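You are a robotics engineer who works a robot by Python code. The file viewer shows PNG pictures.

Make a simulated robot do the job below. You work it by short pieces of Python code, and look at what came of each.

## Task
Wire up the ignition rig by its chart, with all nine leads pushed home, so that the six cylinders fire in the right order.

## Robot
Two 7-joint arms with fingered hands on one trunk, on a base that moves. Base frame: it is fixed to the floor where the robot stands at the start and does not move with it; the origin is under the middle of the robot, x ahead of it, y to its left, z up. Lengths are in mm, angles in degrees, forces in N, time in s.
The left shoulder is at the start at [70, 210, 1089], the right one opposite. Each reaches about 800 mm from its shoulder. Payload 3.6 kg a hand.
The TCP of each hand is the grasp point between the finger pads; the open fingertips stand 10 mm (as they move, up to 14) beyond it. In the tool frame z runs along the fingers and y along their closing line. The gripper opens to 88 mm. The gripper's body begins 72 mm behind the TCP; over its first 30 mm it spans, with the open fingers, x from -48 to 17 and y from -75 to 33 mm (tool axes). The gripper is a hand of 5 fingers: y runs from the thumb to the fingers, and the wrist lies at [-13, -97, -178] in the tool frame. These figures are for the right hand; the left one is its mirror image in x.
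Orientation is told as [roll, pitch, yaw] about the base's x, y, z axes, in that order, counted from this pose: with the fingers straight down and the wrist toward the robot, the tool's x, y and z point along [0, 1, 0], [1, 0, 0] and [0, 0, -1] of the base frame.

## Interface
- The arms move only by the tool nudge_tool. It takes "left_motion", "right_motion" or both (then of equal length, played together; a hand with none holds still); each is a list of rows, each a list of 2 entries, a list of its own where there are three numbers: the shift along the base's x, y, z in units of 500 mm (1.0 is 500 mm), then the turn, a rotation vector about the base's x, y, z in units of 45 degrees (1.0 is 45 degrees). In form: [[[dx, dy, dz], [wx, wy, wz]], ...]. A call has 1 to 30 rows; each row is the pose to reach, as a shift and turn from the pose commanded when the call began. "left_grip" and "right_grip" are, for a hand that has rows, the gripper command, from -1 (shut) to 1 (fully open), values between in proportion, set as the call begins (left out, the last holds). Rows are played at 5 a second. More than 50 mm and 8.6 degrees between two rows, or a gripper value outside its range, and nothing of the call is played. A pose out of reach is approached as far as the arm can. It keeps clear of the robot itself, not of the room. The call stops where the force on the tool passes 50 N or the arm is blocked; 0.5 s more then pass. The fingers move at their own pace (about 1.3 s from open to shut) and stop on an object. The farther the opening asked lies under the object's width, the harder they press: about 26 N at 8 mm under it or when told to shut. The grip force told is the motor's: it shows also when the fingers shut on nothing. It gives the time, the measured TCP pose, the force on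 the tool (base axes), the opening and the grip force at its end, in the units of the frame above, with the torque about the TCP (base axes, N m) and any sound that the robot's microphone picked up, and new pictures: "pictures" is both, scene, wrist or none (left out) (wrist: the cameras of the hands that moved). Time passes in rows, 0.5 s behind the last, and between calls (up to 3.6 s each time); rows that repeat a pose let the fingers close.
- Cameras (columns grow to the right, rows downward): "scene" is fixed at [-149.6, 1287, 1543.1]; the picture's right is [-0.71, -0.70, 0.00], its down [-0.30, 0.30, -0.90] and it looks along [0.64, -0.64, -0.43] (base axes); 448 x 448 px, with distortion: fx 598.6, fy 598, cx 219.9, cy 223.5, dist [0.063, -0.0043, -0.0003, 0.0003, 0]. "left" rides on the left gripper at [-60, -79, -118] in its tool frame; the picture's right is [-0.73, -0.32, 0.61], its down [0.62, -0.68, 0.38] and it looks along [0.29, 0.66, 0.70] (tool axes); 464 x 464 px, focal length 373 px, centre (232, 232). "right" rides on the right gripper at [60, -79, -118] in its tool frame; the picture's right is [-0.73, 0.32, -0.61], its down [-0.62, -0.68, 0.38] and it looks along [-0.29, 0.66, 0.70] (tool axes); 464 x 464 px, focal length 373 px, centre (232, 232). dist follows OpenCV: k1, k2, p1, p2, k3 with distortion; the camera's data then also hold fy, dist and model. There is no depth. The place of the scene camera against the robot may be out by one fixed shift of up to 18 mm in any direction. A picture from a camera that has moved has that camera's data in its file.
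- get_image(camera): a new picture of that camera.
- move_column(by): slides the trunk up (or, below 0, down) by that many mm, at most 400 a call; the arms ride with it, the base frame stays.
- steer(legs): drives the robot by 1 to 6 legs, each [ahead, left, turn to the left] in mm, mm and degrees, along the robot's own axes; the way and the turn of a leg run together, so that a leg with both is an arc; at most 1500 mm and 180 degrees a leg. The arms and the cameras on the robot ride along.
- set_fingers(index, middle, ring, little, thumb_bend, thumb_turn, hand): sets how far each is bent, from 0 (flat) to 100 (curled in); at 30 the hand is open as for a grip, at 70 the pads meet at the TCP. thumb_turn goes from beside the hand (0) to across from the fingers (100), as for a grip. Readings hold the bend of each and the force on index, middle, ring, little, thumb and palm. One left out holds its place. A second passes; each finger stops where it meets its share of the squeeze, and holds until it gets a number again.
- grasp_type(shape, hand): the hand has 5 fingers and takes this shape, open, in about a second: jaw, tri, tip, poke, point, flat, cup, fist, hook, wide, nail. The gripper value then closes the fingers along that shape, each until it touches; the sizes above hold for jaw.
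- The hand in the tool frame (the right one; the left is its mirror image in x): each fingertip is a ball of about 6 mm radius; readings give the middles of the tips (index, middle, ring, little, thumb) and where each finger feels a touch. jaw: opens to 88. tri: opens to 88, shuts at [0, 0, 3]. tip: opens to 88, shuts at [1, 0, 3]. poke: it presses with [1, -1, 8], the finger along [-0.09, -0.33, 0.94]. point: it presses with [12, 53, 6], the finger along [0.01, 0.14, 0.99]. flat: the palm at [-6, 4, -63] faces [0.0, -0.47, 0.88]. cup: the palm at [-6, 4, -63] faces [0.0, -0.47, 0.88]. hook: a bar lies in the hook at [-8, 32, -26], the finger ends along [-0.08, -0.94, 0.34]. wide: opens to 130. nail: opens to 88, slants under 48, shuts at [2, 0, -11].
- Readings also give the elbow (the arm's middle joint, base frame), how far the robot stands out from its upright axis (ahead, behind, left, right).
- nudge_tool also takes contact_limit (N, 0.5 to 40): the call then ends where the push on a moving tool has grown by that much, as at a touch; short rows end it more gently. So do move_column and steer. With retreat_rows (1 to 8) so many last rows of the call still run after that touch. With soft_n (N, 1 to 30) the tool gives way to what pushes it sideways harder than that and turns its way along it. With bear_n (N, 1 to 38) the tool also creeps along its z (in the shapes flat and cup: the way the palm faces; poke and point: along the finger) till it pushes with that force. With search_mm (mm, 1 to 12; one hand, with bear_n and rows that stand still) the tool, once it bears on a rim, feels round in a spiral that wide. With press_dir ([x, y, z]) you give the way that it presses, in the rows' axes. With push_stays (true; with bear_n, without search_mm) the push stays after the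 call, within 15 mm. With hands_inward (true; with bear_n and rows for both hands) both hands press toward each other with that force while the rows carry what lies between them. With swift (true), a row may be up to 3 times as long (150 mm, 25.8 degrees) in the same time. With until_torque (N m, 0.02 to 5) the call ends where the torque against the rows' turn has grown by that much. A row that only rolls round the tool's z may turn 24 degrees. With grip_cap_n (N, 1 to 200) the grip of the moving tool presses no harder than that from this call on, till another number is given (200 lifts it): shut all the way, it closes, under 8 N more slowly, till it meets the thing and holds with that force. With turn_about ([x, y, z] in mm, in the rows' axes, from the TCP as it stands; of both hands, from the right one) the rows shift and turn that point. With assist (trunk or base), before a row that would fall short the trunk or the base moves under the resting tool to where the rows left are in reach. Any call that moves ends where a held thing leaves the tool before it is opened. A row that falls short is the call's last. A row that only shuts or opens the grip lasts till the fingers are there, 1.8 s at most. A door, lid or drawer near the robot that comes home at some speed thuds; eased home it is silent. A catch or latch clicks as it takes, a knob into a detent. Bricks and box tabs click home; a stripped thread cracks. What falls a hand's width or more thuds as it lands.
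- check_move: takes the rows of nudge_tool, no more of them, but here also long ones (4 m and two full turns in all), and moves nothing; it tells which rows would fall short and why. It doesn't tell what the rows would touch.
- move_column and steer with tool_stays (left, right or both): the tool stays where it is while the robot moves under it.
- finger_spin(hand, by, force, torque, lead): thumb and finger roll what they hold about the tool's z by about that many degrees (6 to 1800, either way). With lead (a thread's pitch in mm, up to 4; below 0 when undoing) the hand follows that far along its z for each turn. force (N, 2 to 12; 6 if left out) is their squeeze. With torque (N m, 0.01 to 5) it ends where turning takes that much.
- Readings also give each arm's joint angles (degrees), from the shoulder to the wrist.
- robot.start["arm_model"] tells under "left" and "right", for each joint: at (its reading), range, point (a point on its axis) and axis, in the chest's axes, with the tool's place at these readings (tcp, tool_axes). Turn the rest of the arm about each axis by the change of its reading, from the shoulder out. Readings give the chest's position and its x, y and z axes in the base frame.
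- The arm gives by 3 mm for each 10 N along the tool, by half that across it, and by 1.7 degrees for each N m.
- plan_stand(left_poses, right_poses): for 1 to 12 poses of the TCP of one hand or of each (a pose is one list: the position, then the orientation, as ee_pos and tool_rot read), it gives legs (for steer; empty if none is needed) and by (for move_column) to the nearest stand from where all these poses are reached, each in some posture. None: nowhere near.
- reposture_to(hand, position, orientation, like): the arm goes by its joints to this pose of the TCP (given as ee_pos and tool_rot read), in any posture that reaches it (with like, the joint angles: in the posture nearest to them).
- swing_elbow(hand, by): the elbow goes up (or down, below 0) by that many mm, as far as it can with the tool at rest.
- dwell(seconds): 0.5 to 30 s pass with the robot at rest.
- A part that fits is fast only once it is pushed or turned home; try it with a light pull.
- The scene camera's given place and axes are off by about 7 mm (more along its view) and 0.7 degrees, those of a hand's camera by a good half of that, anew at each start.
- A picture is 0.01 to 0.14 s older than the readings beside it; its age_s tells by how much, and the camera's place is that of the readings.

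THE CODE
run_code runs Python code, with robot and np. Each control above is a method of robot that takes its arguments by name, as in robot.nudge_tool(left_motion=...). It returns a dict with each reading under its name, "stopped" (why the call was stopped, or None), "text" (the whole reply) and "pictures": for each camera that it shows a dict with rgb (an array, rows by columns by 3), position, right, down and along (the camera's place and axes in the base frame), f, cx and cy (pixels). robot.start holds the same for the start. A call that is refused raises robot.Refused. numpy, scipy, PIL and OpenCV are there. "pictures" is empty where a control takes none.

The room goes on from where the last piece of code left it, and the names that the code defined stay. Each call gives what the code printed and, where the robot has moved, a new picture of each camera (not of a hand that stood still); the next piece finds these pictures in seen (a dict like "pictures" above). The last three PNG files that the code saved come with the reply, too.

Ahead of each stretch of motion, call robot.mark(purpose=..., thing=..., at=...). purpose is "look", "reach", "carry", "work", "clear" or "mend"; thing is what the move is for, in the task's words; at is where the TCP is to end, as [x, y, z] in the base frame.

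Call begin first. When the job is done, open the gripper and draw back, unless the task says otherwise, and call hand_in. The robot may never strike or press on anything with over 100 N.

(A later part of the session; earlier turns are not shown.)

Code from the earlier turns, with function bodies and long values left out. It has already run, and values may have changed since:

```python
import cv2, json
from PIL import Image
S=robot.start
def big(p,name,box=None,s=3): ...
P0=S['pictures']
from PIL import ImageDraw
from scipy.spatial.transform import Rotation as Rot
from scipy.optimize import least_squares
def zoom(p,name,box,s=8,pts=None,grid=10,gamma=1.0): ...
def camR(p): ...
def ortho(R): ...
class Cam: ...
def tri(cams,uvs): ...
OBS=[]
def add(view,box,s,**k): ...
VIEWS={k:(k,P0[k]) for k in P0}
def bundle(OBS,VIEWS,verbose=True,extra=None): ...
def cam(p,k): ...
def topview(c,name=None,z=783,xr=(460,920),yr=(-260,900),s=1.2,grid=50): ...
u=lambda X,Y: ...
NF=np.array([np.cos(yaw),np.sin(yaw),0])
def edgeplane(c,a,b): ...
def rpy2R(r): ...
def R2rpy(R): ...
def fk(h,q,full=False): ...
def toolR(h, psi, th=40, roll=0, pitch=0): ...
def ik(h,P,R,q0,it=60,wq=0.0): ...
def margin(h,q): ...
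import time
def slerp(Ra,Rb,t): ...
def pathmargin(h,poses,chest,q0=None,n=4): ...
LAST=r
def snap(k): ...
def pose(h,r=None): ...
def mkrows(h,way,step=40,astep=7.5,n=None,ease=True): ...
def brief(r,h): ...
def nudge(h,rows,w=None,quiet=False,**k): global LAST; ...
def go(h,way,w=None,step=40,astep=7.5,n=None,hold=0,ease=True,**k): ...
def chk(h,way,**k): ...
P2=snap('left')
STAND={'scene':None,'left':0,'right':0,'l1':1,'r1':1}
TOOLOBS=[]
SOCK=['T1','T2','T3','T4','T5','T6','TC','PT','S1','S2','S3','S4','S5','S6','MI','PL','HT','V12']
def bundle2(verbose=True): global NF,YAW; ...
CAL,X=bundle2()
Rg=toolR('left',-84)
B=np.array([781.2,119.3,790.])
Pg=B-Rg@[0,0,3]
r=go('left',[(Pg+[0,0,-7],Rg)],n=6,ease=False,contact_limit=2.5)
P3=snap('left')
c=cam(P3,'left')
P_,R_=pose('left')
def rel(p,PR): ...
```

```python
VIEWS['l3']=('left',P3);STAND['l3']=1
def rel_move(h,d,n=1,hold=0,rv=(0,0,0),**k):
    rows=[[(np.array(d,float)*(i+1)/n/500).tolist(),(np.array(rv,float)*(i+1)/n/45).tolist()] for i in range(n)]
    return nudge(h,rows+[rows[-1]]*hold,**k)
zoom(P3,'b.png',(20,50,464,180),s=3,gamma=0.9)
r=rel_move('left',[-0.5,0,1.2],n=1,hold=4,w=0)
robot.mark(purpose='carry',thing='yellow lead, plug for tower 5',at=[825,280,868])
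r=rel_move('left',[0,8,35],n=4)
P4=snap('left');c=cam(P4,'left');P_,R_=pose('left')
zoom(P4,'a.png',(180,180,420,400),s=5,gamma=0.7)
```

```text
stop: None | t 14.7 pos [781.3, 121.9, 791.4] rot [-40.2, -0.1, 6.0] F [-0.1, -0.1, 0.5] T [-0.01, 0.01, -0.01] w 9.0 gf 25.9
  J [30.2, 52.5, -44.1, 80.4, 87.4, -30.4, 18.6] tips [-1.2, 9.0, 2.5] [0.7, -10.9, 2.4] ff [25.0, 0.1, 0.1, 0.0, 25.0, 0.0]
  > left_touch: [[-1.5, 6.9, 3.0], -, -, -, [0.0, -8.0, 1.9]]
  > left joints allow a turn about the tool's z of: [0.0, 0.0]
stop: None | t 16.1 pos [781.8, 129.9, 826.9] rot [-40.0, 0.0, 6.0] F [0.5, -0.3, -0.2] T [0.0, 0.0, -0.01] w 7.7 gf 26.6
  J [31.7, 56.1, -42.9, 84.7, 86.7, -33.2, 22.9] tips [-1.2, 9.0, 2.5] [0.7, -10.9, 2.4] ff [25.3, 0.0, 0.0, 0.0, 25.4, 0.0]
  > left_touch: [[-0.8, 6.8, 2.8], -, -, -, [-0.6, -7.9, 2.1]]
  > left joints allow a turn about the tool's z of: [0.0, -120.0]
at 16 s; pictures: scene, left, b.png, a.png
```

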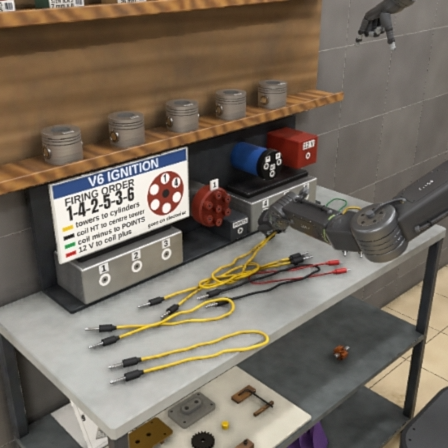

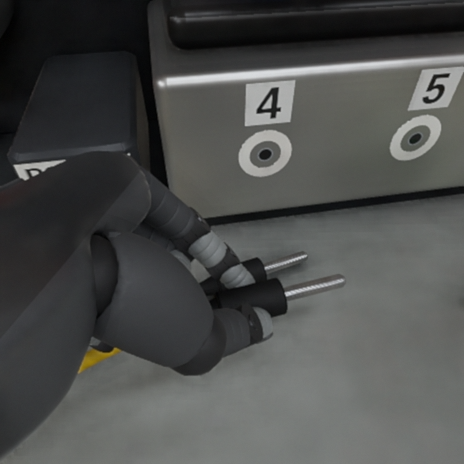

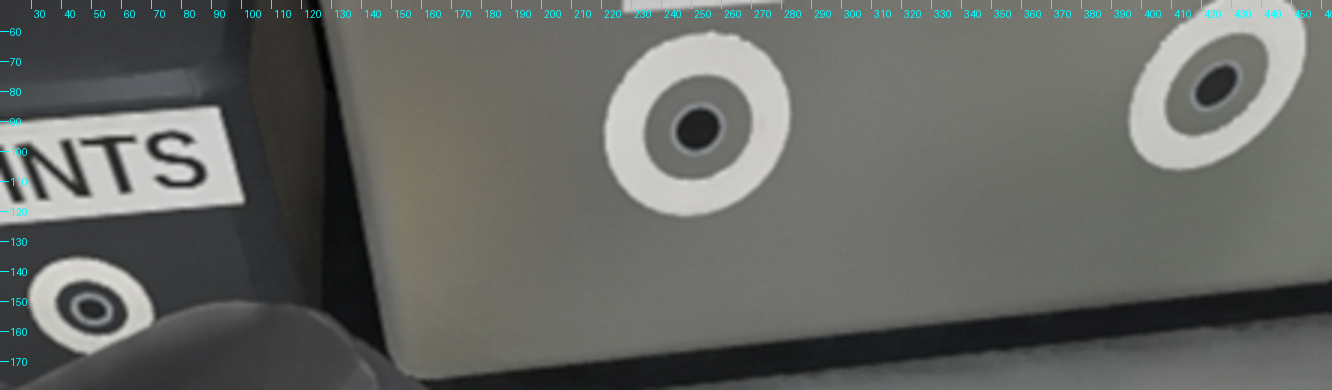

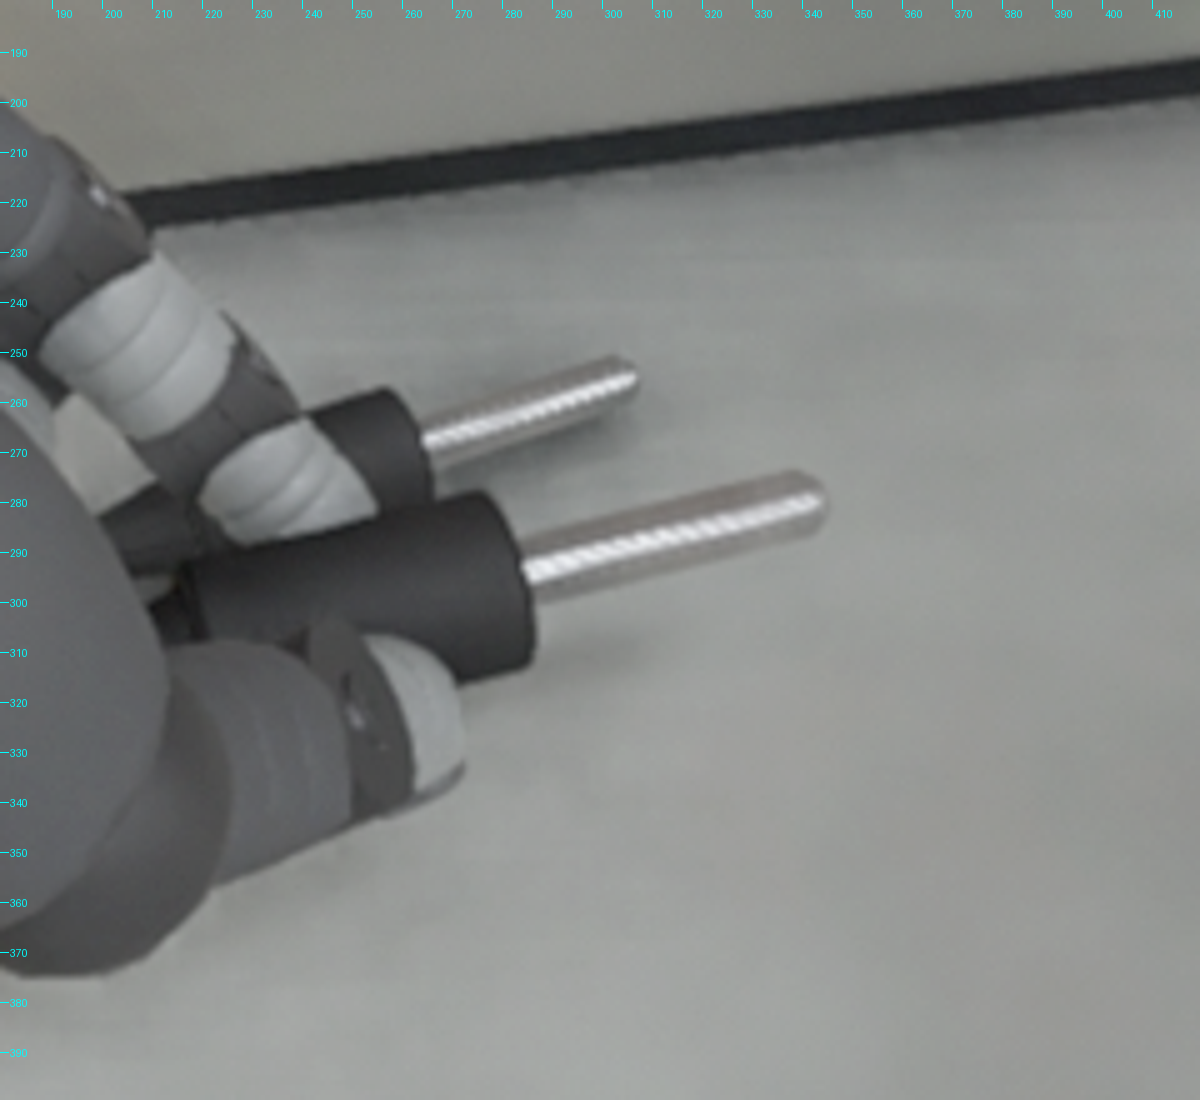

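```python
def gray(p): return np.asarray(p['rgb']).astype(np.float32).mean(2)
def hole(p,uv,rad=7):
    g=gray(p);uv=np.array(uv,float)
    x0,y0=int(uv[0])-rad*2,int(uv[1])-rad*2;n=rad*4+1
    if x0<0 or y0<0 or x0+n>g.shape[1] or y0+n>g.shape[0]: 
        g=np.pad(g,30,mode='edge');sub=g[y0+30:y0+30+n,x0+30:x0+30+n]
    else: sub=g[y0:y0+n,x0:x0+n]
    sub=cv2.resize(sub,None,fx=4,fy=4,interpolation=cv2.INTER_CUBIC)
    yy,xx=np.mgrid[:n*4,:n*4];xs=x0+(xx+.5)/4-.5;ys=y0+(yy+.5)/4-.5
    near=np.hypot(xs-uv[0],ys-uv[1])<rad*0.6
    b=cv2.GaussianBlur(sub,(0,0),3);i=np.argmin(np.where(near,b,1e9));lo=b.ravel()[i]
    ring=np.hypot(xs-xs.ravel()[i],ys-ys.ravel()[i])<rad*1.3;hi=np.percentile(sub[ring],80)
    nl,lab=cv2.connectedComponents((sub<lo+(hi-lo)*0.4).astype(np.uint8));m=lab==lab.ravel()[i]
    return np.array([xs[m].mean(),ys[m].mean()]),m.sum()/16
VIEWS['l4']=('left',P4);STAND['l4']=1
add('l3',(20,50),3,S4=(698,129),S5=(1216,85),PT=(91,309))
for n,q in (('S4',(265,154)),('S5',(416,138))):
    h_,a_=hole(P4,q);print(h_,a_);OBS.append(('l4',n,h_))
add('l3',(180,180),5,D1t=(617,168),D2t=(822,488),D2c=(505,575),D1c=(343,240),D2b=(208,658))
add('l2',(200,220),7,D1c=(600,457),D1b=(314,546),D2c=(810,880))
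add('l4',(180,180),5,D1t=(640,373))
import inspect
CAL,X=bundle2()
for n in ('D1t','D1c','D1r','D2t','D2c'): print(n,X[n].round(1))
c3=cam(P3,'left');c2=cam(P2,'left')
for v,c in(('l2',c2),('l3',c3)):
    print(v,{n:c.onz(uu,789.5).round(1).tolist() for w,n,uu in OBS if w==v and n[0]=='D'})
uu=lambda X_,Y_:np.array([180+X_/5-.5,180+Y_/5-.5])
Pm=c3.onz(uu(505,575),789.5);dist=np.linalg.norm(Pm-c3.pos)
print('dia',np.arccos(c3.ray(uu(478,487))@c3.ray(uu(533,662)))*dist,'pin',np.arccos(c3.ray(uu(660,493))@c3.ray(uu(680,561)))*np.linalg.norm(c3.onz(uu(670,527),789.5)-c3.pos))
```

```text
[264.83229472 154.03977273] 85.25
[414.84489529 138.22054974] 71.625
{'scene': ([-22.7, 4.9, -3.2], [0.2, 0.2, 0.48]), 'left': ([-2.9, -0.1, -1.3], [-0.03, -0.15, 0.12]), 'right': ([-2.1, 2.3, -8.7], [-0.47, -0.32, -0.32])} rms 0.4515058503030921 yaw -2.602512031377966
stands [-1.092e-01 -2.668e-01  2.000e-04]
{'T1': [873.1, 278.5, 943.1], 'T2': [871.6, 245.7, 885.7], 'T3': [874.6, 311.5, 886.1], 'T4': [871.6, 245.4, 924.0], 'T5': [873.1, 278.3, 867.0], 'T6': [874.6, 311.2, 924.2], 'TC': [873.1, 278.4, 904.9], 'PT': [869.6, 198.6, 815.8], 'S1': [889.6, 638.5, 837.6], 'S2': [885.5, 548.5, 837.7], 'S3': [881.4, 458.4, 837.7], 'S4': [865.1, 98.5, 837.7], 'S5': [860.9, 8.7, 837.7], 'S6': [856.9, -81.1, 837.7], 'MI': [865.4, 99.3, 978.9], 'PL': [862.5, 47.2, 979.9], 'HT': [864.6, 72.9, 950.7], 'V12': [856.9, -81.0, 967.8]}
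D1t [830.5  78.5 785.8]
D1c [825.3 109.  787.2]
D1r [819.5 144.9 788.8]
D2t [785.8  75.8 787.4]
D2c [784.5 105.1 785.7]
l2 {'D1t': [828.2, 79.5, 789.5], 'D1f': [825.0, 107.5, 789.5], 'D1r': [819.9, 144.3, 789.5], 'D2t': [785.5, 76.1, 789.5], 'D2f': [783.6, 104.1, 789.5], 'D1c': [824.8, 108.6, 789.5], 'D1b': [821.2, 135.0, 789.5], 'D2c': [783.6, 105.2, 789.5]}
l3 {'D1t': [826.3, 80.7, 789.5], 'D2t': [784.1, 77.5, 789.5], 'D2c': [781.6, 107.2, 789.5], 'D1c': [822.6, 110.5, 789.5], 'D2b': [779.3, 133.0, 789.5]}
dia 15.015552530441246 pin 5.934698278544077
at 16 s; pictures: none, as the robot has not moved
```

```python
MP={'left':np.array([-59.6,-79.2,-118.1]),'right':np.array([60.,-79,-118])}
ML=ortho(np.array([[-0.7257,-0.3224,0.6077],[0.6231,-0.6825,0.3821],[0.2915,0.656,0.6962]]).T)
MR={'left':ML,'right':np.diag([-1,1,1])@ML@np.diag([-1,1,1])}
def cpose(p,h):
    R=ortho(camR(p))@MR[h].T;return np.array(p['position'])-R@MP[h],R
BIG=dict(L=30,rb=7.6,rp=3.05,Lb=26);SMALL=dict(L=14,rb=6.5,rp=1.75,Lb=26)
def sil(c,F,a,D):
    # outline of a plug: front centre F, axis a
    v=F-c.pos;n=np.cross(a,v);n/=np.linalg.norm(n);m=np.cross(n,a);out=[]
    for s in(1,-1):
        out.append([F+s*n*D['rb'],F-a*D['Lb']+s*n*D['rb']]);out.append([F+s*n*D['rp'],F+a*(D['L']-D['rp'])+s*n*D['rp']])
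    t=np.linspace(0,2*np.pi,24);out.append([F+D['rb']*(n*np.cos(k)+m*np.sin(k)) for k in t])
    w=np.cross(v,n);w/=np.linalg.norm(w);w*=np.sign(w@a)
    out.append([F+a*(D['L']-D['rp'])+D['rp']*(n*np.cos(k)+w*np.sin(k)) for k in t[:13]])
    return [c.proj(np.array(o)) for o in out]
def show(p,c,box,s,name='a.png',plugs=(),pts=None,gamma=0.7,lines=()):
    box=[int(round(b)) for b in box]
    im=zoom(p,None,box,s,pts=None if pts is None else c.proj(np.array(pts)),gamma=gamma);d=ImageDraw.Draw(im)
    T=lambda o:[((q[0]-box[0]+.5)*s,(q[1]-box[1]+.5)*s) for q in o]
    for F,a,D in plugs:
        for o in sil(c,F,a,D): d.line(T(o),fill=(255,0,255))
    for l in lines: d.line(T(c.proj(np.array(l))),fill=(0,255,255))
    if name: im.save(name)
    return im
def touchmid(h,r=None):
    r=r or LAST;t=r.get(h+'_touch')
    try: return (np.array(t[0],float)+np.array(t[4],float))/2
    except Exception: f=r[h+'_fingertips'];return (np.array(f[0])+np.array(f[4]))/2
def inhand(p,h,uvF,uvT,D=BIG,th=40,mid=None,sy=0.02):
    c=cam(p,h);P,R=cpose(p,h);mid=touchmid(h) if mid is None else np.array(mid);sg=1 if h=='right' else -1
    def dec(x):
        a=np.array([sg*np.cos(x[3])*np.cos(x[4]),np.sin(x[4]),np.sin(x[3])*np.cos(x[4])]);return x[:3],a
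    def f(x):
        F,a=dec(x);q=F+a*((mid-F)@a)-mid;nn=np.cross(a,[0,1,0])
        return np.concatenate([(c.proj(P+R@F)-uvF)/0.5,(c.proj(P+R@(F+a*(D['L']-D['rp'])))-uvT)/0.5,[q[1]/0.5,q@nn/1.5,x[4]/sy,(x[3]-np.radians(th))/0.1]])
    t0=np.radians(th);r=least_squares(f,[sg*11,0,11,t0,0]);F,a=dec(r.x)
    print('in hand F',F.round(1),'tilt %.1f yaw %.1f'%tuple(np.degrees(r.x[3:])),'grip behind face %.1f'%((F-mid)@a),'res',r.fun.round(1))
    return F,a
def align(a,b):
    v=np.cross(a,b);s=np.linalg.norm(v);return Rot.from_rotvec(v/(s+1e-12)*np.arctan2(s,a@b)).as_matrix()
def target(h,sock,gap,roll,F,a,D=BIG,th=40):
    R=toolR(h,YAW,th,roll);R=align(R@a,NF)@R
    return X[sock]-NF*gap-R@(F+a*D['L']),R
print(LAST['left_touch'])
HF,Ha=inhand(P4,'left',uu(505,578),uu(797,503))
c=cam(P4,'left');P_,R_=cpose(P4,'left');show(P4,c,(200,240,370,350),7,'b.png',plugs=[(P_+R_@HF,R_@Ha,BIG)])
Pt,Rt=target('left','T5',12,35,HF,Ha);print(Pt,R2rpy(Rt))
robot.mark(purpose='carry',thing='yellow lead, plug for tower 5',at=Pt.tolist())
r=go('left',[([780,190,875],slerp(pose('left')[1],Rt,0.5)),(Pt-NF*15+[0,-8,5],slerp(pose('left')[1],Rt,0.95)),(Pt,Rt)],step=25,astep=7)
P5=snap('left');c=cam(P5,'left');P_,R_=cpose(P5,'left')
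show(P5,c,(200,130,464,400),5,plugs=[(P_+R_@HF,R_@Ha,BIG)],pts=[X[n] for n in SOCK[:8]])
```

```text
[[-0.8, 6.8, 2.8], None, None, None, [-0.6, -7.9, 2.1]]
in hand F [-10.2  -1.2  10.7] tilt 40.2 yaw -1.8 grip behind face 12.6 res [ 0.6  0.1 -0.7 -0.2 -0.5 -0.1 -1.6  0. ]
[816.49111236 282.35863593 867.82850022] [-38.99353557  34.98424113  89.58730998]
stop: None | t 19.5 pos [817.3, 282.0, 867.2] rot [-38.7, 35.0, 89.8] F [1.0, 0.4, 0.4] T [0.02, -0.02, 0.04] w 7.8 gf 26.2
  J [35.5, 55.3, -31.3, 82.4, 47.0, -66.8, 126.1] tips [-1.2, 9.0, 2.5] [-2.2, -11.0, 2.1] ff [25.0, 0.0, 0.0, 0.0, 25.2, 0.1]
  > left_touch: [[-1.4, 6.4, 3.1], -, -, -, [-2.0, -8.2, 2.1]]
  > left joints allow a turn about the tool's z of: [150.0, -70.0]
at 20 s; pictures: scene, left, b.png, a.png
```

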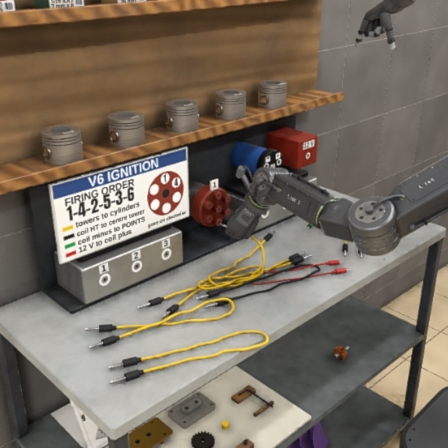

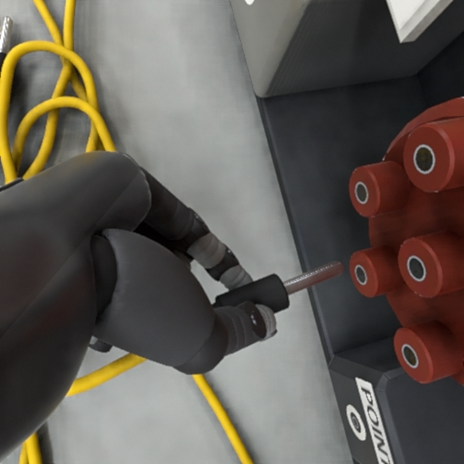

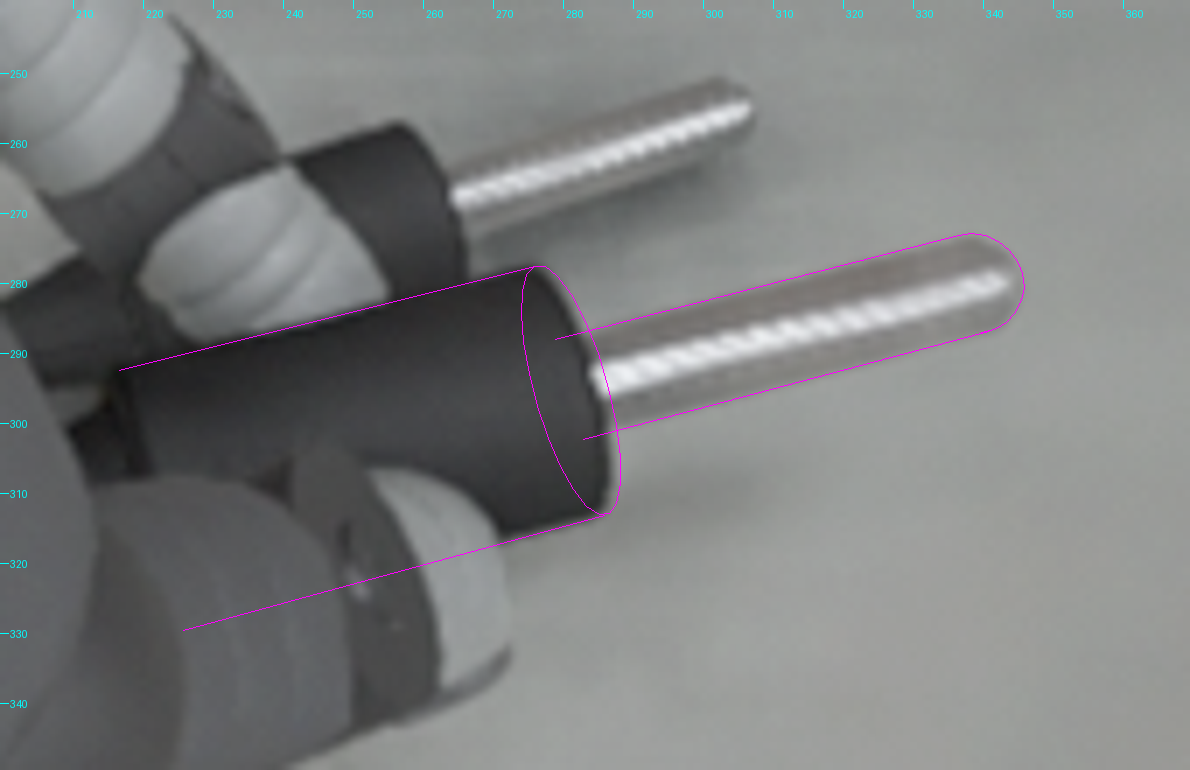

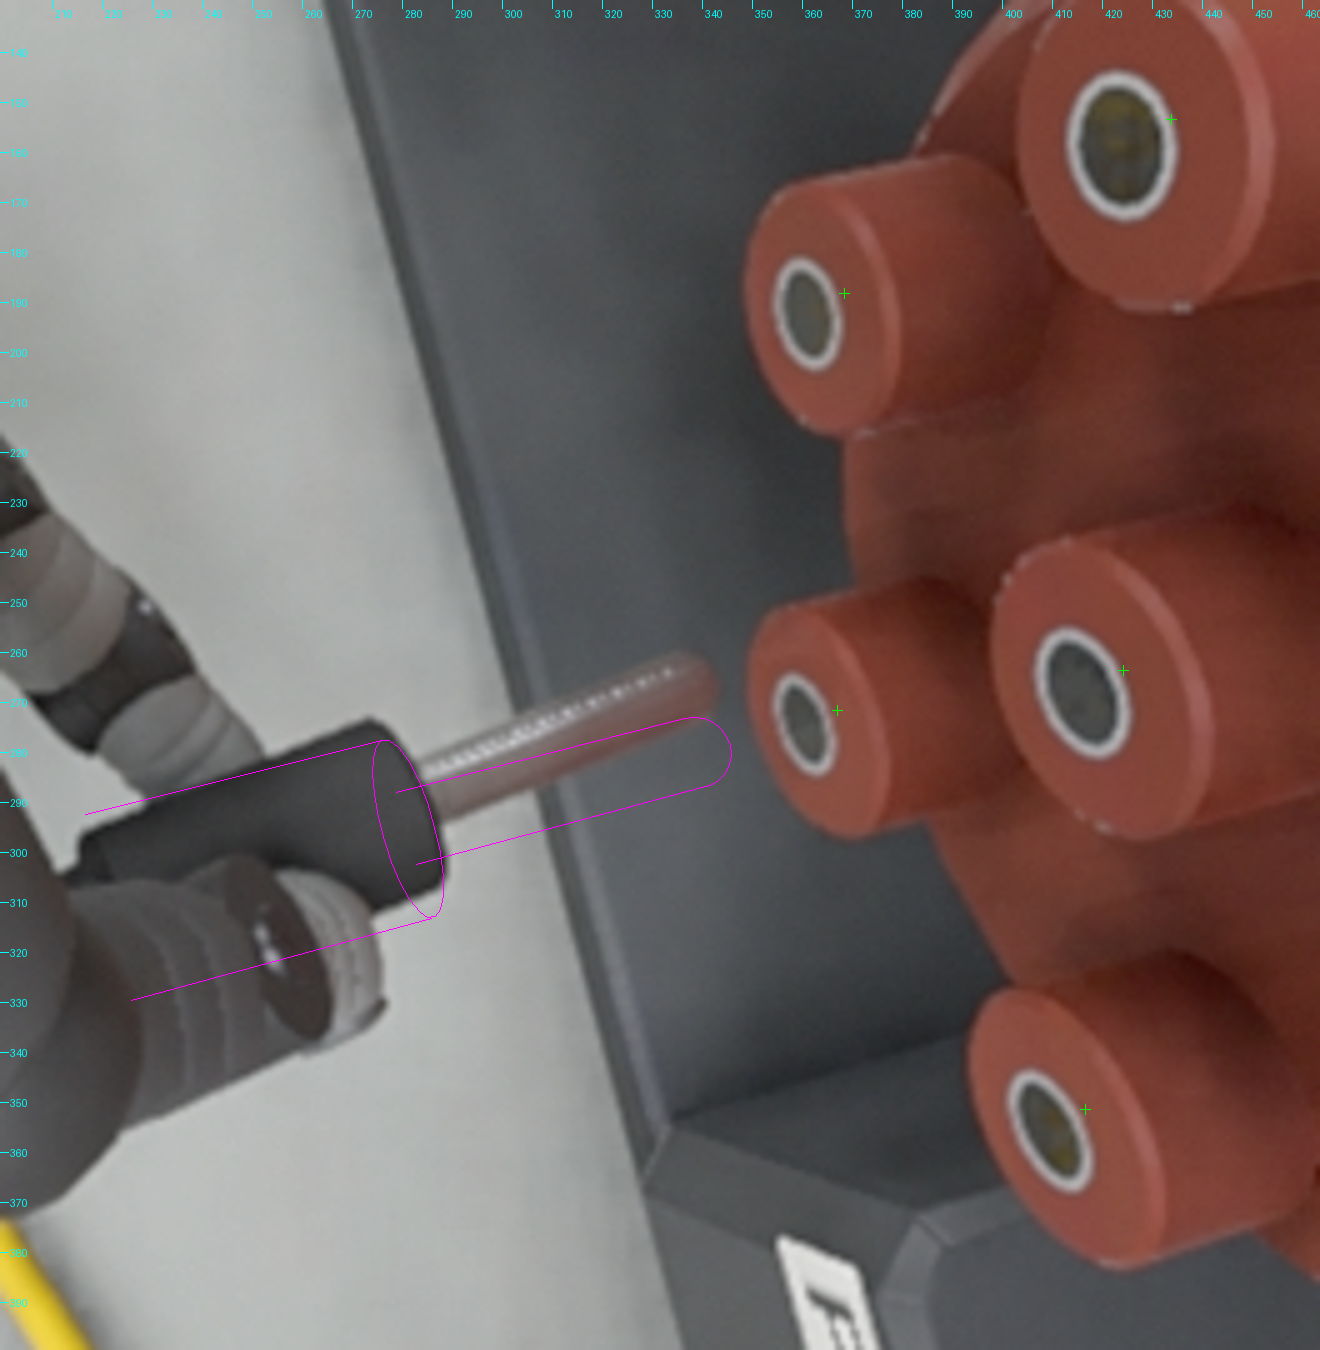

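```python
VIEWS['l5']=('left',P5);STAND['l5']=1
add('l5',(200,130),5,T6=(1121,145),T3=(807,313),T5=(805,724),TC=(1083,693),T2=(1050,1131))
CAL,X=bundle2()
from scipy.ndimage import map_coordinates
c=cam(P5,'left');print({n:(c.proj(X[n])-uu_).round(1).tolist() for v,n,uu_ in OBS if v=='l5'})
zoom(P5,'a.png',(250,245,380,320),s=10,gamma=0.7)
zoom(P4,'b.png',(250,245,380,320),s=10,gamma=0.7)
zoom(seen['scene'],'c.png',(170,150,330,310),s=7,gamma=0.7)
```

```text
{'scene': ([-17.0, 4.1, -2.3], [0.21, 0.07, 0.42]), 'left': ([-1.9, -0.7, -4.1], [-0.13, -0.2, 0.03]), 'right': ([-1.4, 3.4, -10.3], [-0.38, -0.36, -0.42])} rms 0.463321366574732 yaw -2.4502733938165657
stands [-1.598e-01  4.658e-01  1.000e-04]
{'T1': [870.2, 278.4, 945.3], 'T2': [868.8, 245.5, 888.2], 'T3': [871.6, 311.4, 888.3], 'T4': [868.8, 245.4, 926.3], 'T5': [870.2, 278.4, 869.4], 'T6': [871.6, 311.1, 926.4], 'TC': [870.2, 278.3, 907.4], 'PT': [866.9, 198.7, 818.2], 'S1': [885.7, 637.7, 840.1], 'S2': [881.9, 547.9, 840.2], 'S3': [878.0, 458.0, 840.1], 'S4': [862.7, 98.8, 840.1], 'S5': [858.8, 9.2, 840.1], 'S6': [855.0, -80.5, 840.1], 'MI': [863.0, 99.7, 981.1], 'PL': [860.2, 47.7, 982.1], 'HT': [862.3, 73.3, 952.9], 'V12': [855.0, -80.2, 969.9]}
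{'T6': [-0.8, -2.0], 'T3': [-0.6, -1.5], 'T5': [-0.6, -1.3], 'TC': [-0.8, -1.8], 'T2': [-0.7, -1.7]}
at 20 s; pictures: a.png, b.png, c.png
```

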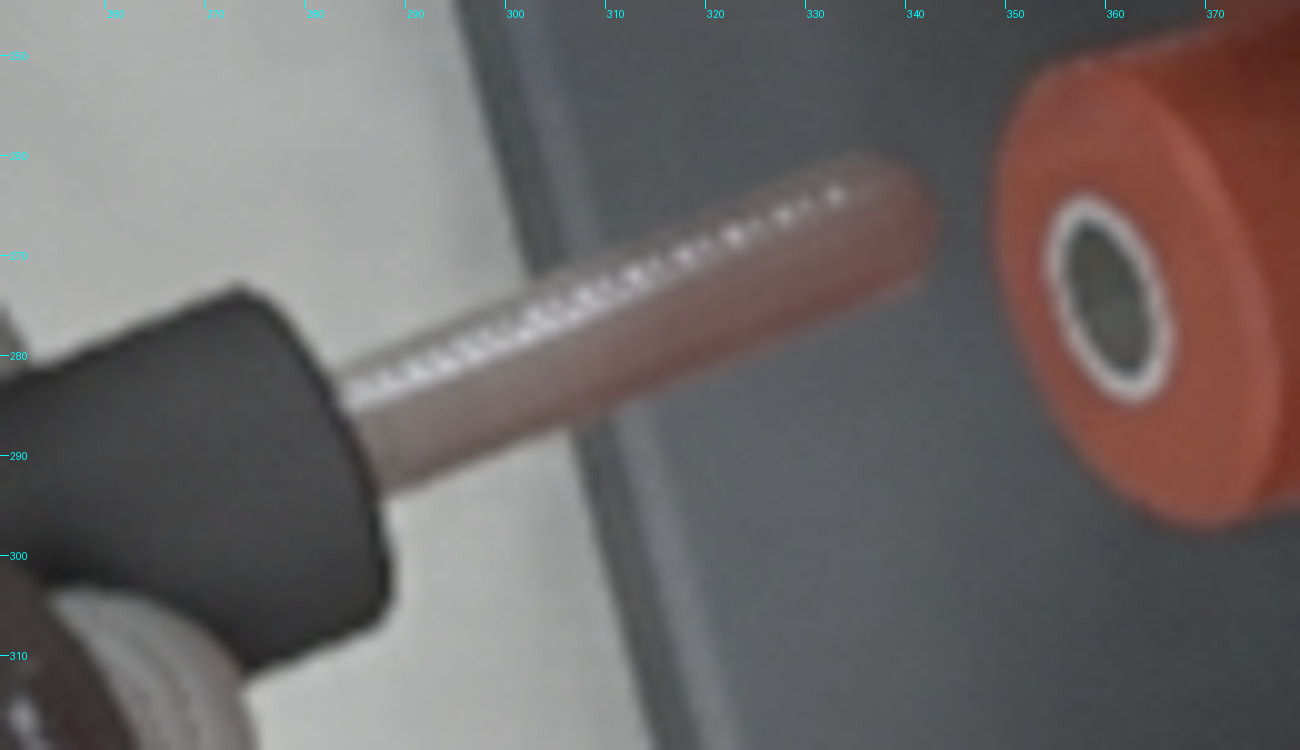

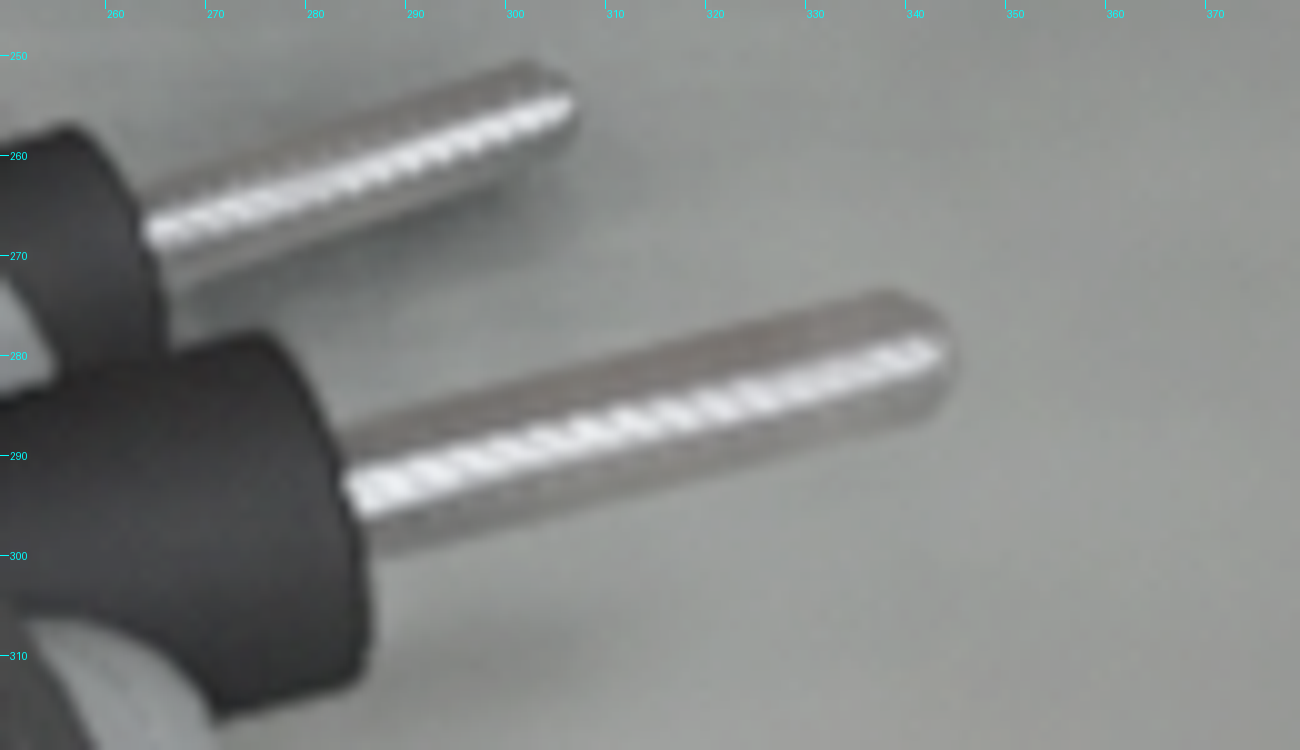

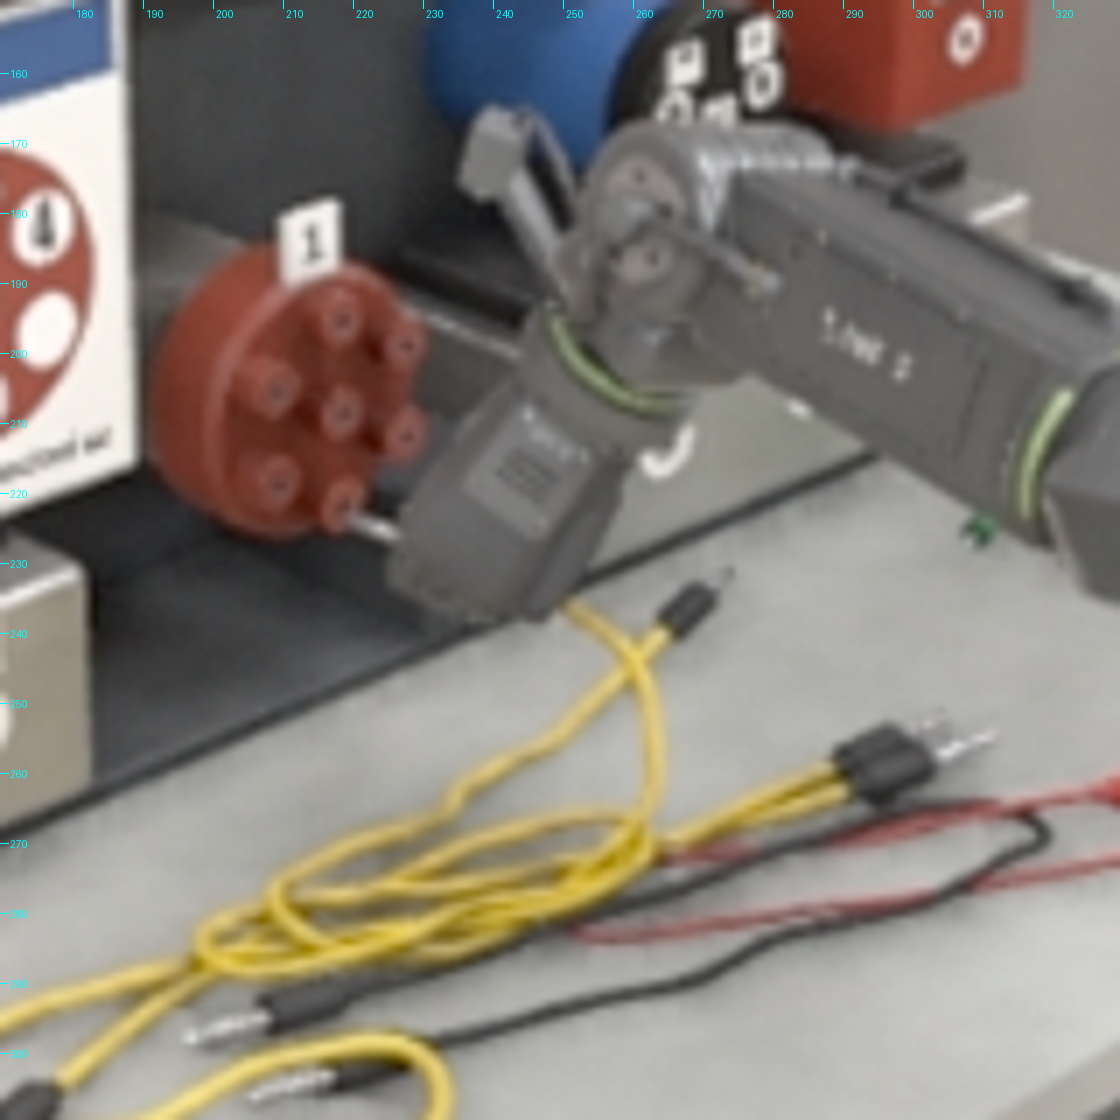

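```python
from scipy.optimize import minimize
def relcam(p,h,obs,sp=1.5):
    def mk(x):
        c=cam(p,h);c.pos=c.pos+x[:3];c.R=Rot.from_rotvec(x[3:]).as_matrix()@c.R;return c
    f=lambda x:np.concatenate([(mk(x).proj(X[n])-q)/0.3 for n,q in obs.items()]+[x[:3]/sp,x[3:]/0.002])
    r=least_squares(f,np.zeros(6),x_scale=[1,1,1,.002,.002,.002]);print('cam shift',r.x[:3].round(1),np.degrees(r.x[3:]).round(2),'res',np.abs(r.fun[:-6]).max().round(1))
    return mk(r.x)
def edgepts(cpos,F,a,D):
    v=F-cpos;v=v/np.linalg.norm(v);n=np.cross(a,v);n/=np.linalg.norm(n);m=np.cross(n,a);m*=np.sign(m@v)
    w=np.cross(v,n);w*=np.sign(w@a);P=[];N=[];W=[]
    for s in(1,-1):
        for t in np.linspace(4,D['L']-D['rp']-1,10): P.append(F+a*t+s*n*D['rp']);N.append(s*n);W.append(1)
        for t in np.linspace(-1,-5 if s*0==0 else -8,5): P.append(F+a*t+s*n*D['rb']);N.append(s*n);W.append(1)
    for k in np.linspace(.7,np.pi-.7,6):
        d=n*np.cos(k)+w*np.sin(k);P.append(F+a*(D['L']-D['rp'])+D['rp']*d);N.append(d);W.append(1.3)
    for k in np.linspace(.55,np.pi-.55,10):
        P.append(F-a*0.3+D['rb']*(n*np.cos(k)-m*np.sin(k)));N.append(w*np.sin(k)+n*np.cos(k)*0.3);W.append(1)
    return np.array(P),np.array(N),np.array(W)
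def fitplug(p,h,D=BIG,th=40,init=None,mid=None,r=None,verbose=True):
    r=r or LAST;c=cam(p,h);P,R=cpose(p,h);sg=1 if h=='right' else -1
    mid=touchmid(h,r) if mid is None else np.array(mid)
    img=np.asarray(p['rgb']).astype(np.float32);img=np.sqrt(img+8)
    def dec(x):
        t,y=np.radians(x[3]),np.radians(x[4]);a=np.array([sg*np.cos(t)*np.cos(y),np.sin(y),np.sin(t)*np.cos(y)])
        nn=np.cross(a,[0,1,0]);nn/=np.linalg.norm(nn);return mid+a*x[0]+np.array([0,x[1],0])+nn*x[2]*sg,a
    def score(x,im,d):
        F,a=dec(x);Q,N,W=edgepts(c.pos,P+R@F,R@a,D);q=c.proj(Q);nn=c.proj(Q+N*.1)-q;nn/=np.linalg.norm(nn,axis=1)[:,None]
        uv=np.concatenate([q+nn*d,q-nn*d]).astype(np.float32)
        v=np.stack([map_coordinates(im[...,k],[uv[:,1],uv[:,0]],order=1,mode='nearest') for k in range(3)],1)
        g=np.linalg.norm(v[:len(q)]-v[len(q):],axis=1)
        return -(W*np.log1p(g/0.8)).sum()+0.5*((x[1]/0.6)**2+(x[2]/1.5)**2+((x[3]-th)/4)**2+(x[4]/4)**2)
    im1=cv2.GaussianBlur(img,(0,0),1.2);im2=cv2.GaussianBlur(img,(0,0),0.6)
    if init is None:
        G=[[g,0,z,th+k*0.7,-k*0.7*np.sign(1)] for g in (8,10,12,14,16,18) for z in np.arange(-4,4.1,1.3) for k in np.arange(-15,15.1,2.5)]
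        sc=[score(x,im1,1.5) for x in G];st=[G[i] for i in np.argsort(sc)[:5]]
    else: st=[init]
    best=None
    for x in st:
        x=np.array(x,float)
        for im,d in((im1,1.5),(im2,0.9)):
            o=minimize(score,x,args=(im,d),method='Nelder-Mead',options=dict(initial_simplex=np.vstack([x,x+np.diag([.7,.4,.7,1.5,1.5])]),xatol=.02,fatol=.01,maxfev=500));x=o.x
        if best is None or o.fun<best.fun: best=o
    F,a=dec(best.x)
    if verbose: print('plug fit [behind,dy,dn,tilt,yaw]',best.x.round(1),'score %.1f'%best.fun)
    return F,a
def offs(c,p,h,sock,F,a,D=BIG):
    c0=cam(p,h);P,R=cpose(p,h);T=c.R@c0.R.T
    Fw=c.pos+T@(P+R@F-c0.pos);aw=T@R@a;tip=Fw+aw*D['L'];d=tip-X[sock];LY=np.array([-NF[1],NF[0],0])
    print('tip rel socket: in %.1f left %.1f up %.1f | axis yaw %.1f pitch %.1f'%(d@NF,d@LY,d[2],np.degrees(np.arcsin(aw@LY)),np.degrees(np.arcsin(aw[2]))))
    return Fw,aw,tip
t=time.time()
F4,a4=fitplug(P4,'left',mid=[-0.7,-0.55,2.45])
HF,Ha=fitplug(P5,'left');print(time.time()-t)
c=relcam(P5,'left',{n:q for v,n,q in OBS if v=='l5'})
Fw,aw,tip=offs(c,P5,'left','T5',HF,Ha)
show(P5,c,(220,230,400,330),7,plugs=[(Fw,aw,BIG)],lines=[[X['T5'],X['T5']-NF*60]])
def scam(p,obs):
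    # scene camera with its picture shift removed at the given sockets
    c=cam(p,'scene');d=np.mean([q-c.proj(X[n]) for v,n,q in OBS if v=='scene' and n in obs],0);c.cx+=d[0];c.cy+=d[1];return c
ps=snap('scene');c2=scam(ps,['T5','T3','T2','TC'])
show(ps,c2,(205,210,240,235),30,'b.png',plugs=[(Fw,aw,BIG)],pts=[X['T5']],gamma=1)
```

```text
plug fit [behind,dy,dn,tilt,yaw] [13.7 -0.3  0.5 40.4 -2.4] score -68.4
plug fit [behind,dy,dn,tilt,yaw] [13.5 -0.2 -0.1 35.5  3.6] score -72.6
7.491239309310913
cam shift [-0.   0.7 -0. ] [ 0.01  0.01 -0.01] res 0.3
tip rel socket: in -7.3 left 5.9 up -0.3 | axis yaw 7.2 pitch 0.7
at 20 s; pictures: a.png, b.png
```

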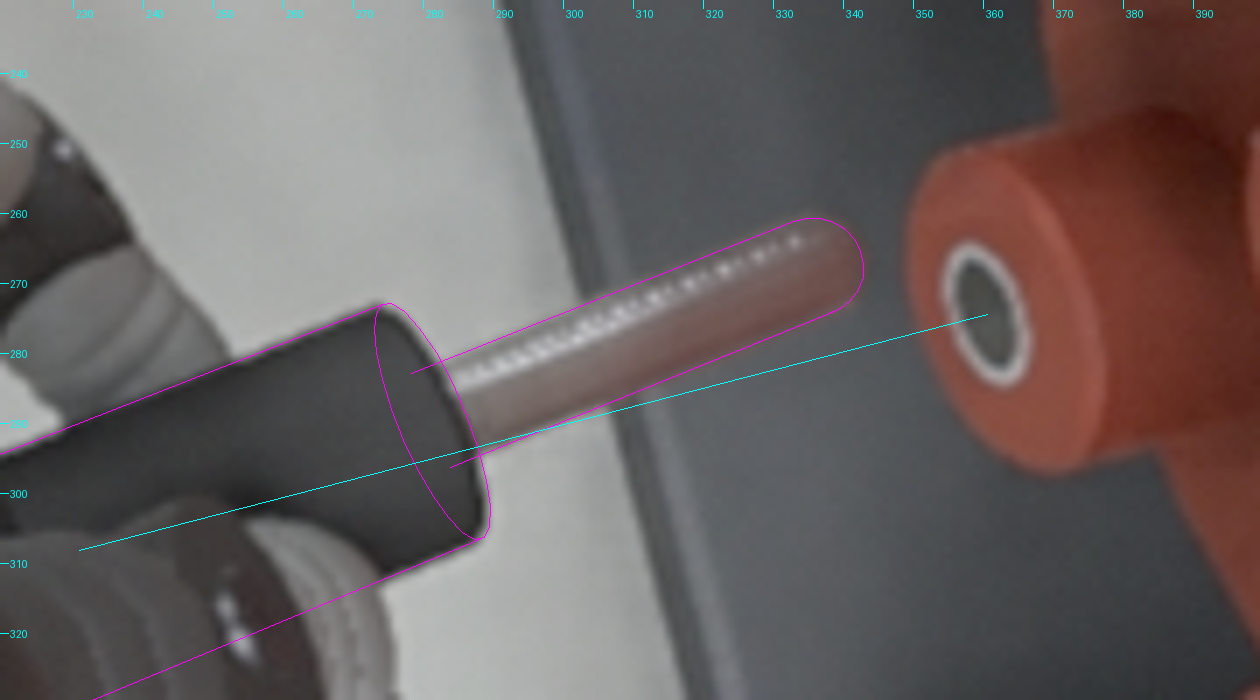

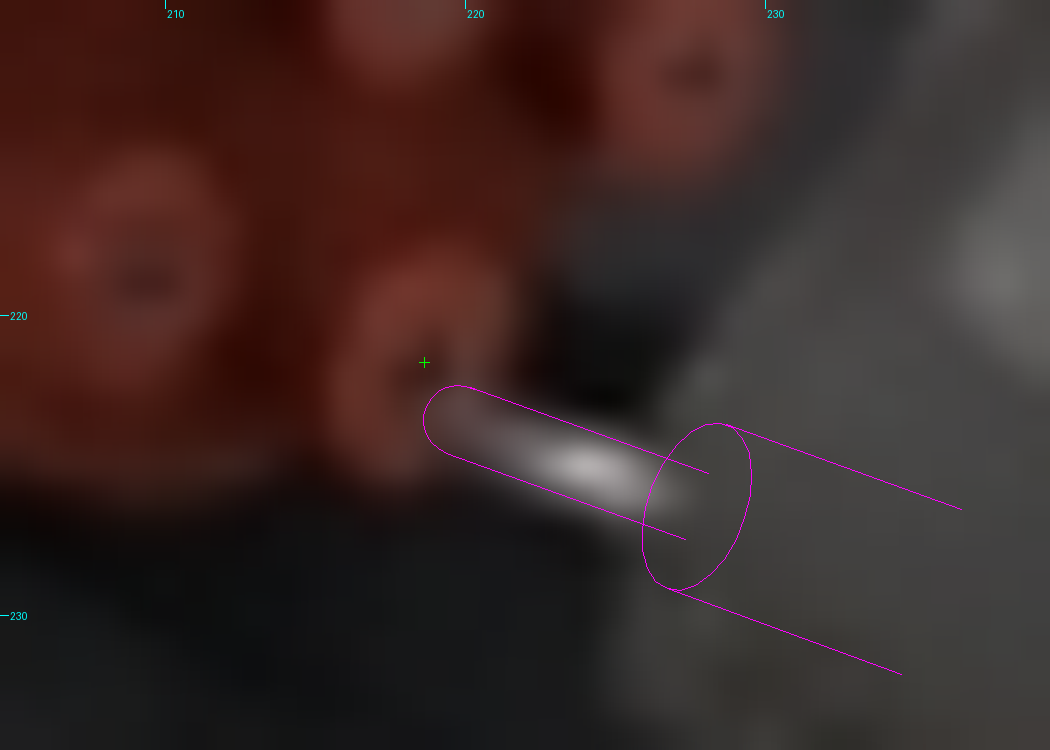

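```python
def correct(c,p,h,sock,aw,tip,gap,n=2,bias=(0,0,0),**k):
    c0=cam(p,h);P,R=cpose(p,h);P=P+c.pos-c0.pos
    Rc=align(aw,NF);d=X[sock]+np.array(bias)-NF*gap-Rc@(tip-P)-P;rv=np.degrees(Rot.from_matrix(Rc).as_rotvec())
    n=max(n,int(np.ceil(np.linalg.norm(rv)/5)))
    print('shift',d.round(1),'turn',rv.round(1))
    return rel_move(h,d,n=n,rv=rv,**k)
def ringfit(p,c,sock,radii,verbose=False):
    # centre of a socket from the edges of its rings
    img=cv2.GaussianBlur(np.sqrt(np.asarray(p['rgb']).astype(np.float32)+8),(0,0),0.7);LY=np.array([-NF[1],NF[0],0]);t=np.linspace(0,2*np.pi,40,endpoint=False)
    dirs=np.outer(np.cos(t),LY)+np.outer(np.sin(t),[0,0,1]);g=img.mean(2);q=[];nn=[];sg=[]
    for rr,s in radii:
        a=c.proj(X[sock]+dirs*rr);b=c.proj(X[sock]+dirs*(rr+.1))-a;q.append(a);nn.append(b/np.linalg.norm(b,axis=1)[:,None]);sg+=[s]*len(t)
    q=np.vstack(q);nn=np.vstack(nn);sg=np.array(sg);c0=c.proj(X[sock])
    def sc(d):
        a=q+d+nn*.8;b=q+d-nn*.8
        e=sg*(map_coordinates(g,[a[:,1],a[:,0]],order=1,mode='nearest')-map_coordinates(g,[b[:,1],b[:,0]],order=1,mode='nearest'))
        return -np.arcsinh(e/0.7).mean()
    G=[(i,j) for i in np.arange(-10,10.1,1) for j in np.arange(-10,10.1,1)];d=np.array(min(G,key=lambda d:sc(np.array(d))))
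    o=minimize(sc,d,method='Nelder-Mead',options=dict(initial_simplex=np.vstack([d,d+np.eye(2)*.5])))
    return c0+o.x,-o.fun
RT=[(3.3,1),(4.6,-1)]
print([(n,(ringfit(P5,c,n,RT)[0]-q).round(1),round(ringfit(P5,c,n,RT)[1],2)) for v,n,q in OBS if v=='l5'])
robot.mark(purpose='carry',thing='yellow lead, plug for tower 5',at=(X['T5']-NF*47).tolist())
r=correct(c,P5,'left','T5',aw,tip,3)
def survey(h,sock,others=(),D=BIG,rad=None,init=None,keep=True,scene=True,th=40):
    global PP,CC,Fw,aw,tip,HF,Ha
    PP=snap(h);c=cam(PP,h);obs={}
    for n in (sock,)+tuple(others):
        q0=c.proj(X[n])
        if not(8<q0[0]<456 and 8<q0[1]<456): continue
        q,s=ringfit(PP,c,n,RINGS[n]);print(n,'ring',(q-q0).round(1),round(s,2),end='; ')
        if s>0.55: obs[n]=q
    print()
    CC=relcam(PP,h,obs) if obs else c
    HF,Ha=fitplug(PP,h,D,init=init,th=th);Fw,aw,tip=offs(CC,PP,h,sock,HF,Ha,D)
    q=CC.proj(tip-NF*10);LY=np.array([-NF[1],NF[0],0]);t=np.linspace(0,2*np.pi,30)
    a=show(PP,CC,(q[0]-85,q[1]-55,q[0]+85,q[1]+55),6,None,plugs=[(Fw,aw,D)],lines=[[X[sock],X[sock]-NF*60]],pts=[X[n] for n in obs] or None)
    if scene:
        ps=snap('scene');c2=scam(ps,[sock]);q=c2.proj(X[sock]);b=show(ps,c2,(q[0]-10,q[1]-10,q[0]+24,q[1]+12),15,None,plugs=[(Fw,aw,D)],pts=[X[sock]],gamma=.8);b2=show(ps,c2,(q[0]-10,q[1]-10,q[0]+24,q[1]+12),15,None,gamma=.8)
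        W=Image.new('RGB',(a.width,a.height+b.height));W.paste(a,(0,0));W.paste(b,(0,a.height));W.paste(b2,(b.width,a.height));a=W
    a.save('a.png');return obs
RINGS={n:RT for n in SOCK[:7]}
obs=survey('left','T5',('T3','TC','T2','T6'))
```

```text
[('T6', array([-0.1,  0.3]), np.float64(2.02)), ('T3', array([0. , 0.2]), np.float64(1.7)), ('T5', array([-0.2,  0.2]), np.float64(1.52)), ('TC', array([-0.3,  0. ]), np.float64(1.95)), ('T2', array([-0.1, -0.1]), np.float64(1.78))]
shift [ 4.1 -0.3  0.9] turn [ 0.   0.7 -7.2]
stop: None | t 20.8 pos [819.8, 280.9, 868.1] rot [-38.2, 34.9, 83.0] F [0.5, 0.2, -0.7] T [0.01, -0.03, 0.0] w 7.8 gf 25.9
  J [37.1, 55.2, -31.4, 78.8, 52.3, -65.0, 115.0] tips [-1.2, 9.0, 2.5] [-2.2, -11.0, 2.1] ff [25.1, 0.0, 0.1, 0.0, 25.2, 0.0]
  > left_touch: [[-0.3, 6.9, 2.5], -, -, -, [-1.3, -7.5, 1.6]]
  > left joints allow a turn about the tool's z of: [130.0, -60.0]
T5 ring [-3.1 -0.5] 1.45; T3 ring [-3.   0.1] 1.66; TC ring [-4.1 -0.7] 1.92; T2 ring [-3.6 -1. ] 1.7; T6 ring [-4.3  0.2] 2.0; 
cam shift [ 0.5 -0.6  0.9] [-0.01 -0.05  0.01] res 0.5
plug fit [behind,dy,dn,tilt,yaw] [14.8 -0.3  0.4 33.5  2. ] score -71.9
tip rel socket: in -3.5 left -0.3 up 1.7 | axis yaw -0.3 pitch 2.8
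at 21 s; pictures: scene, left, a.png
```

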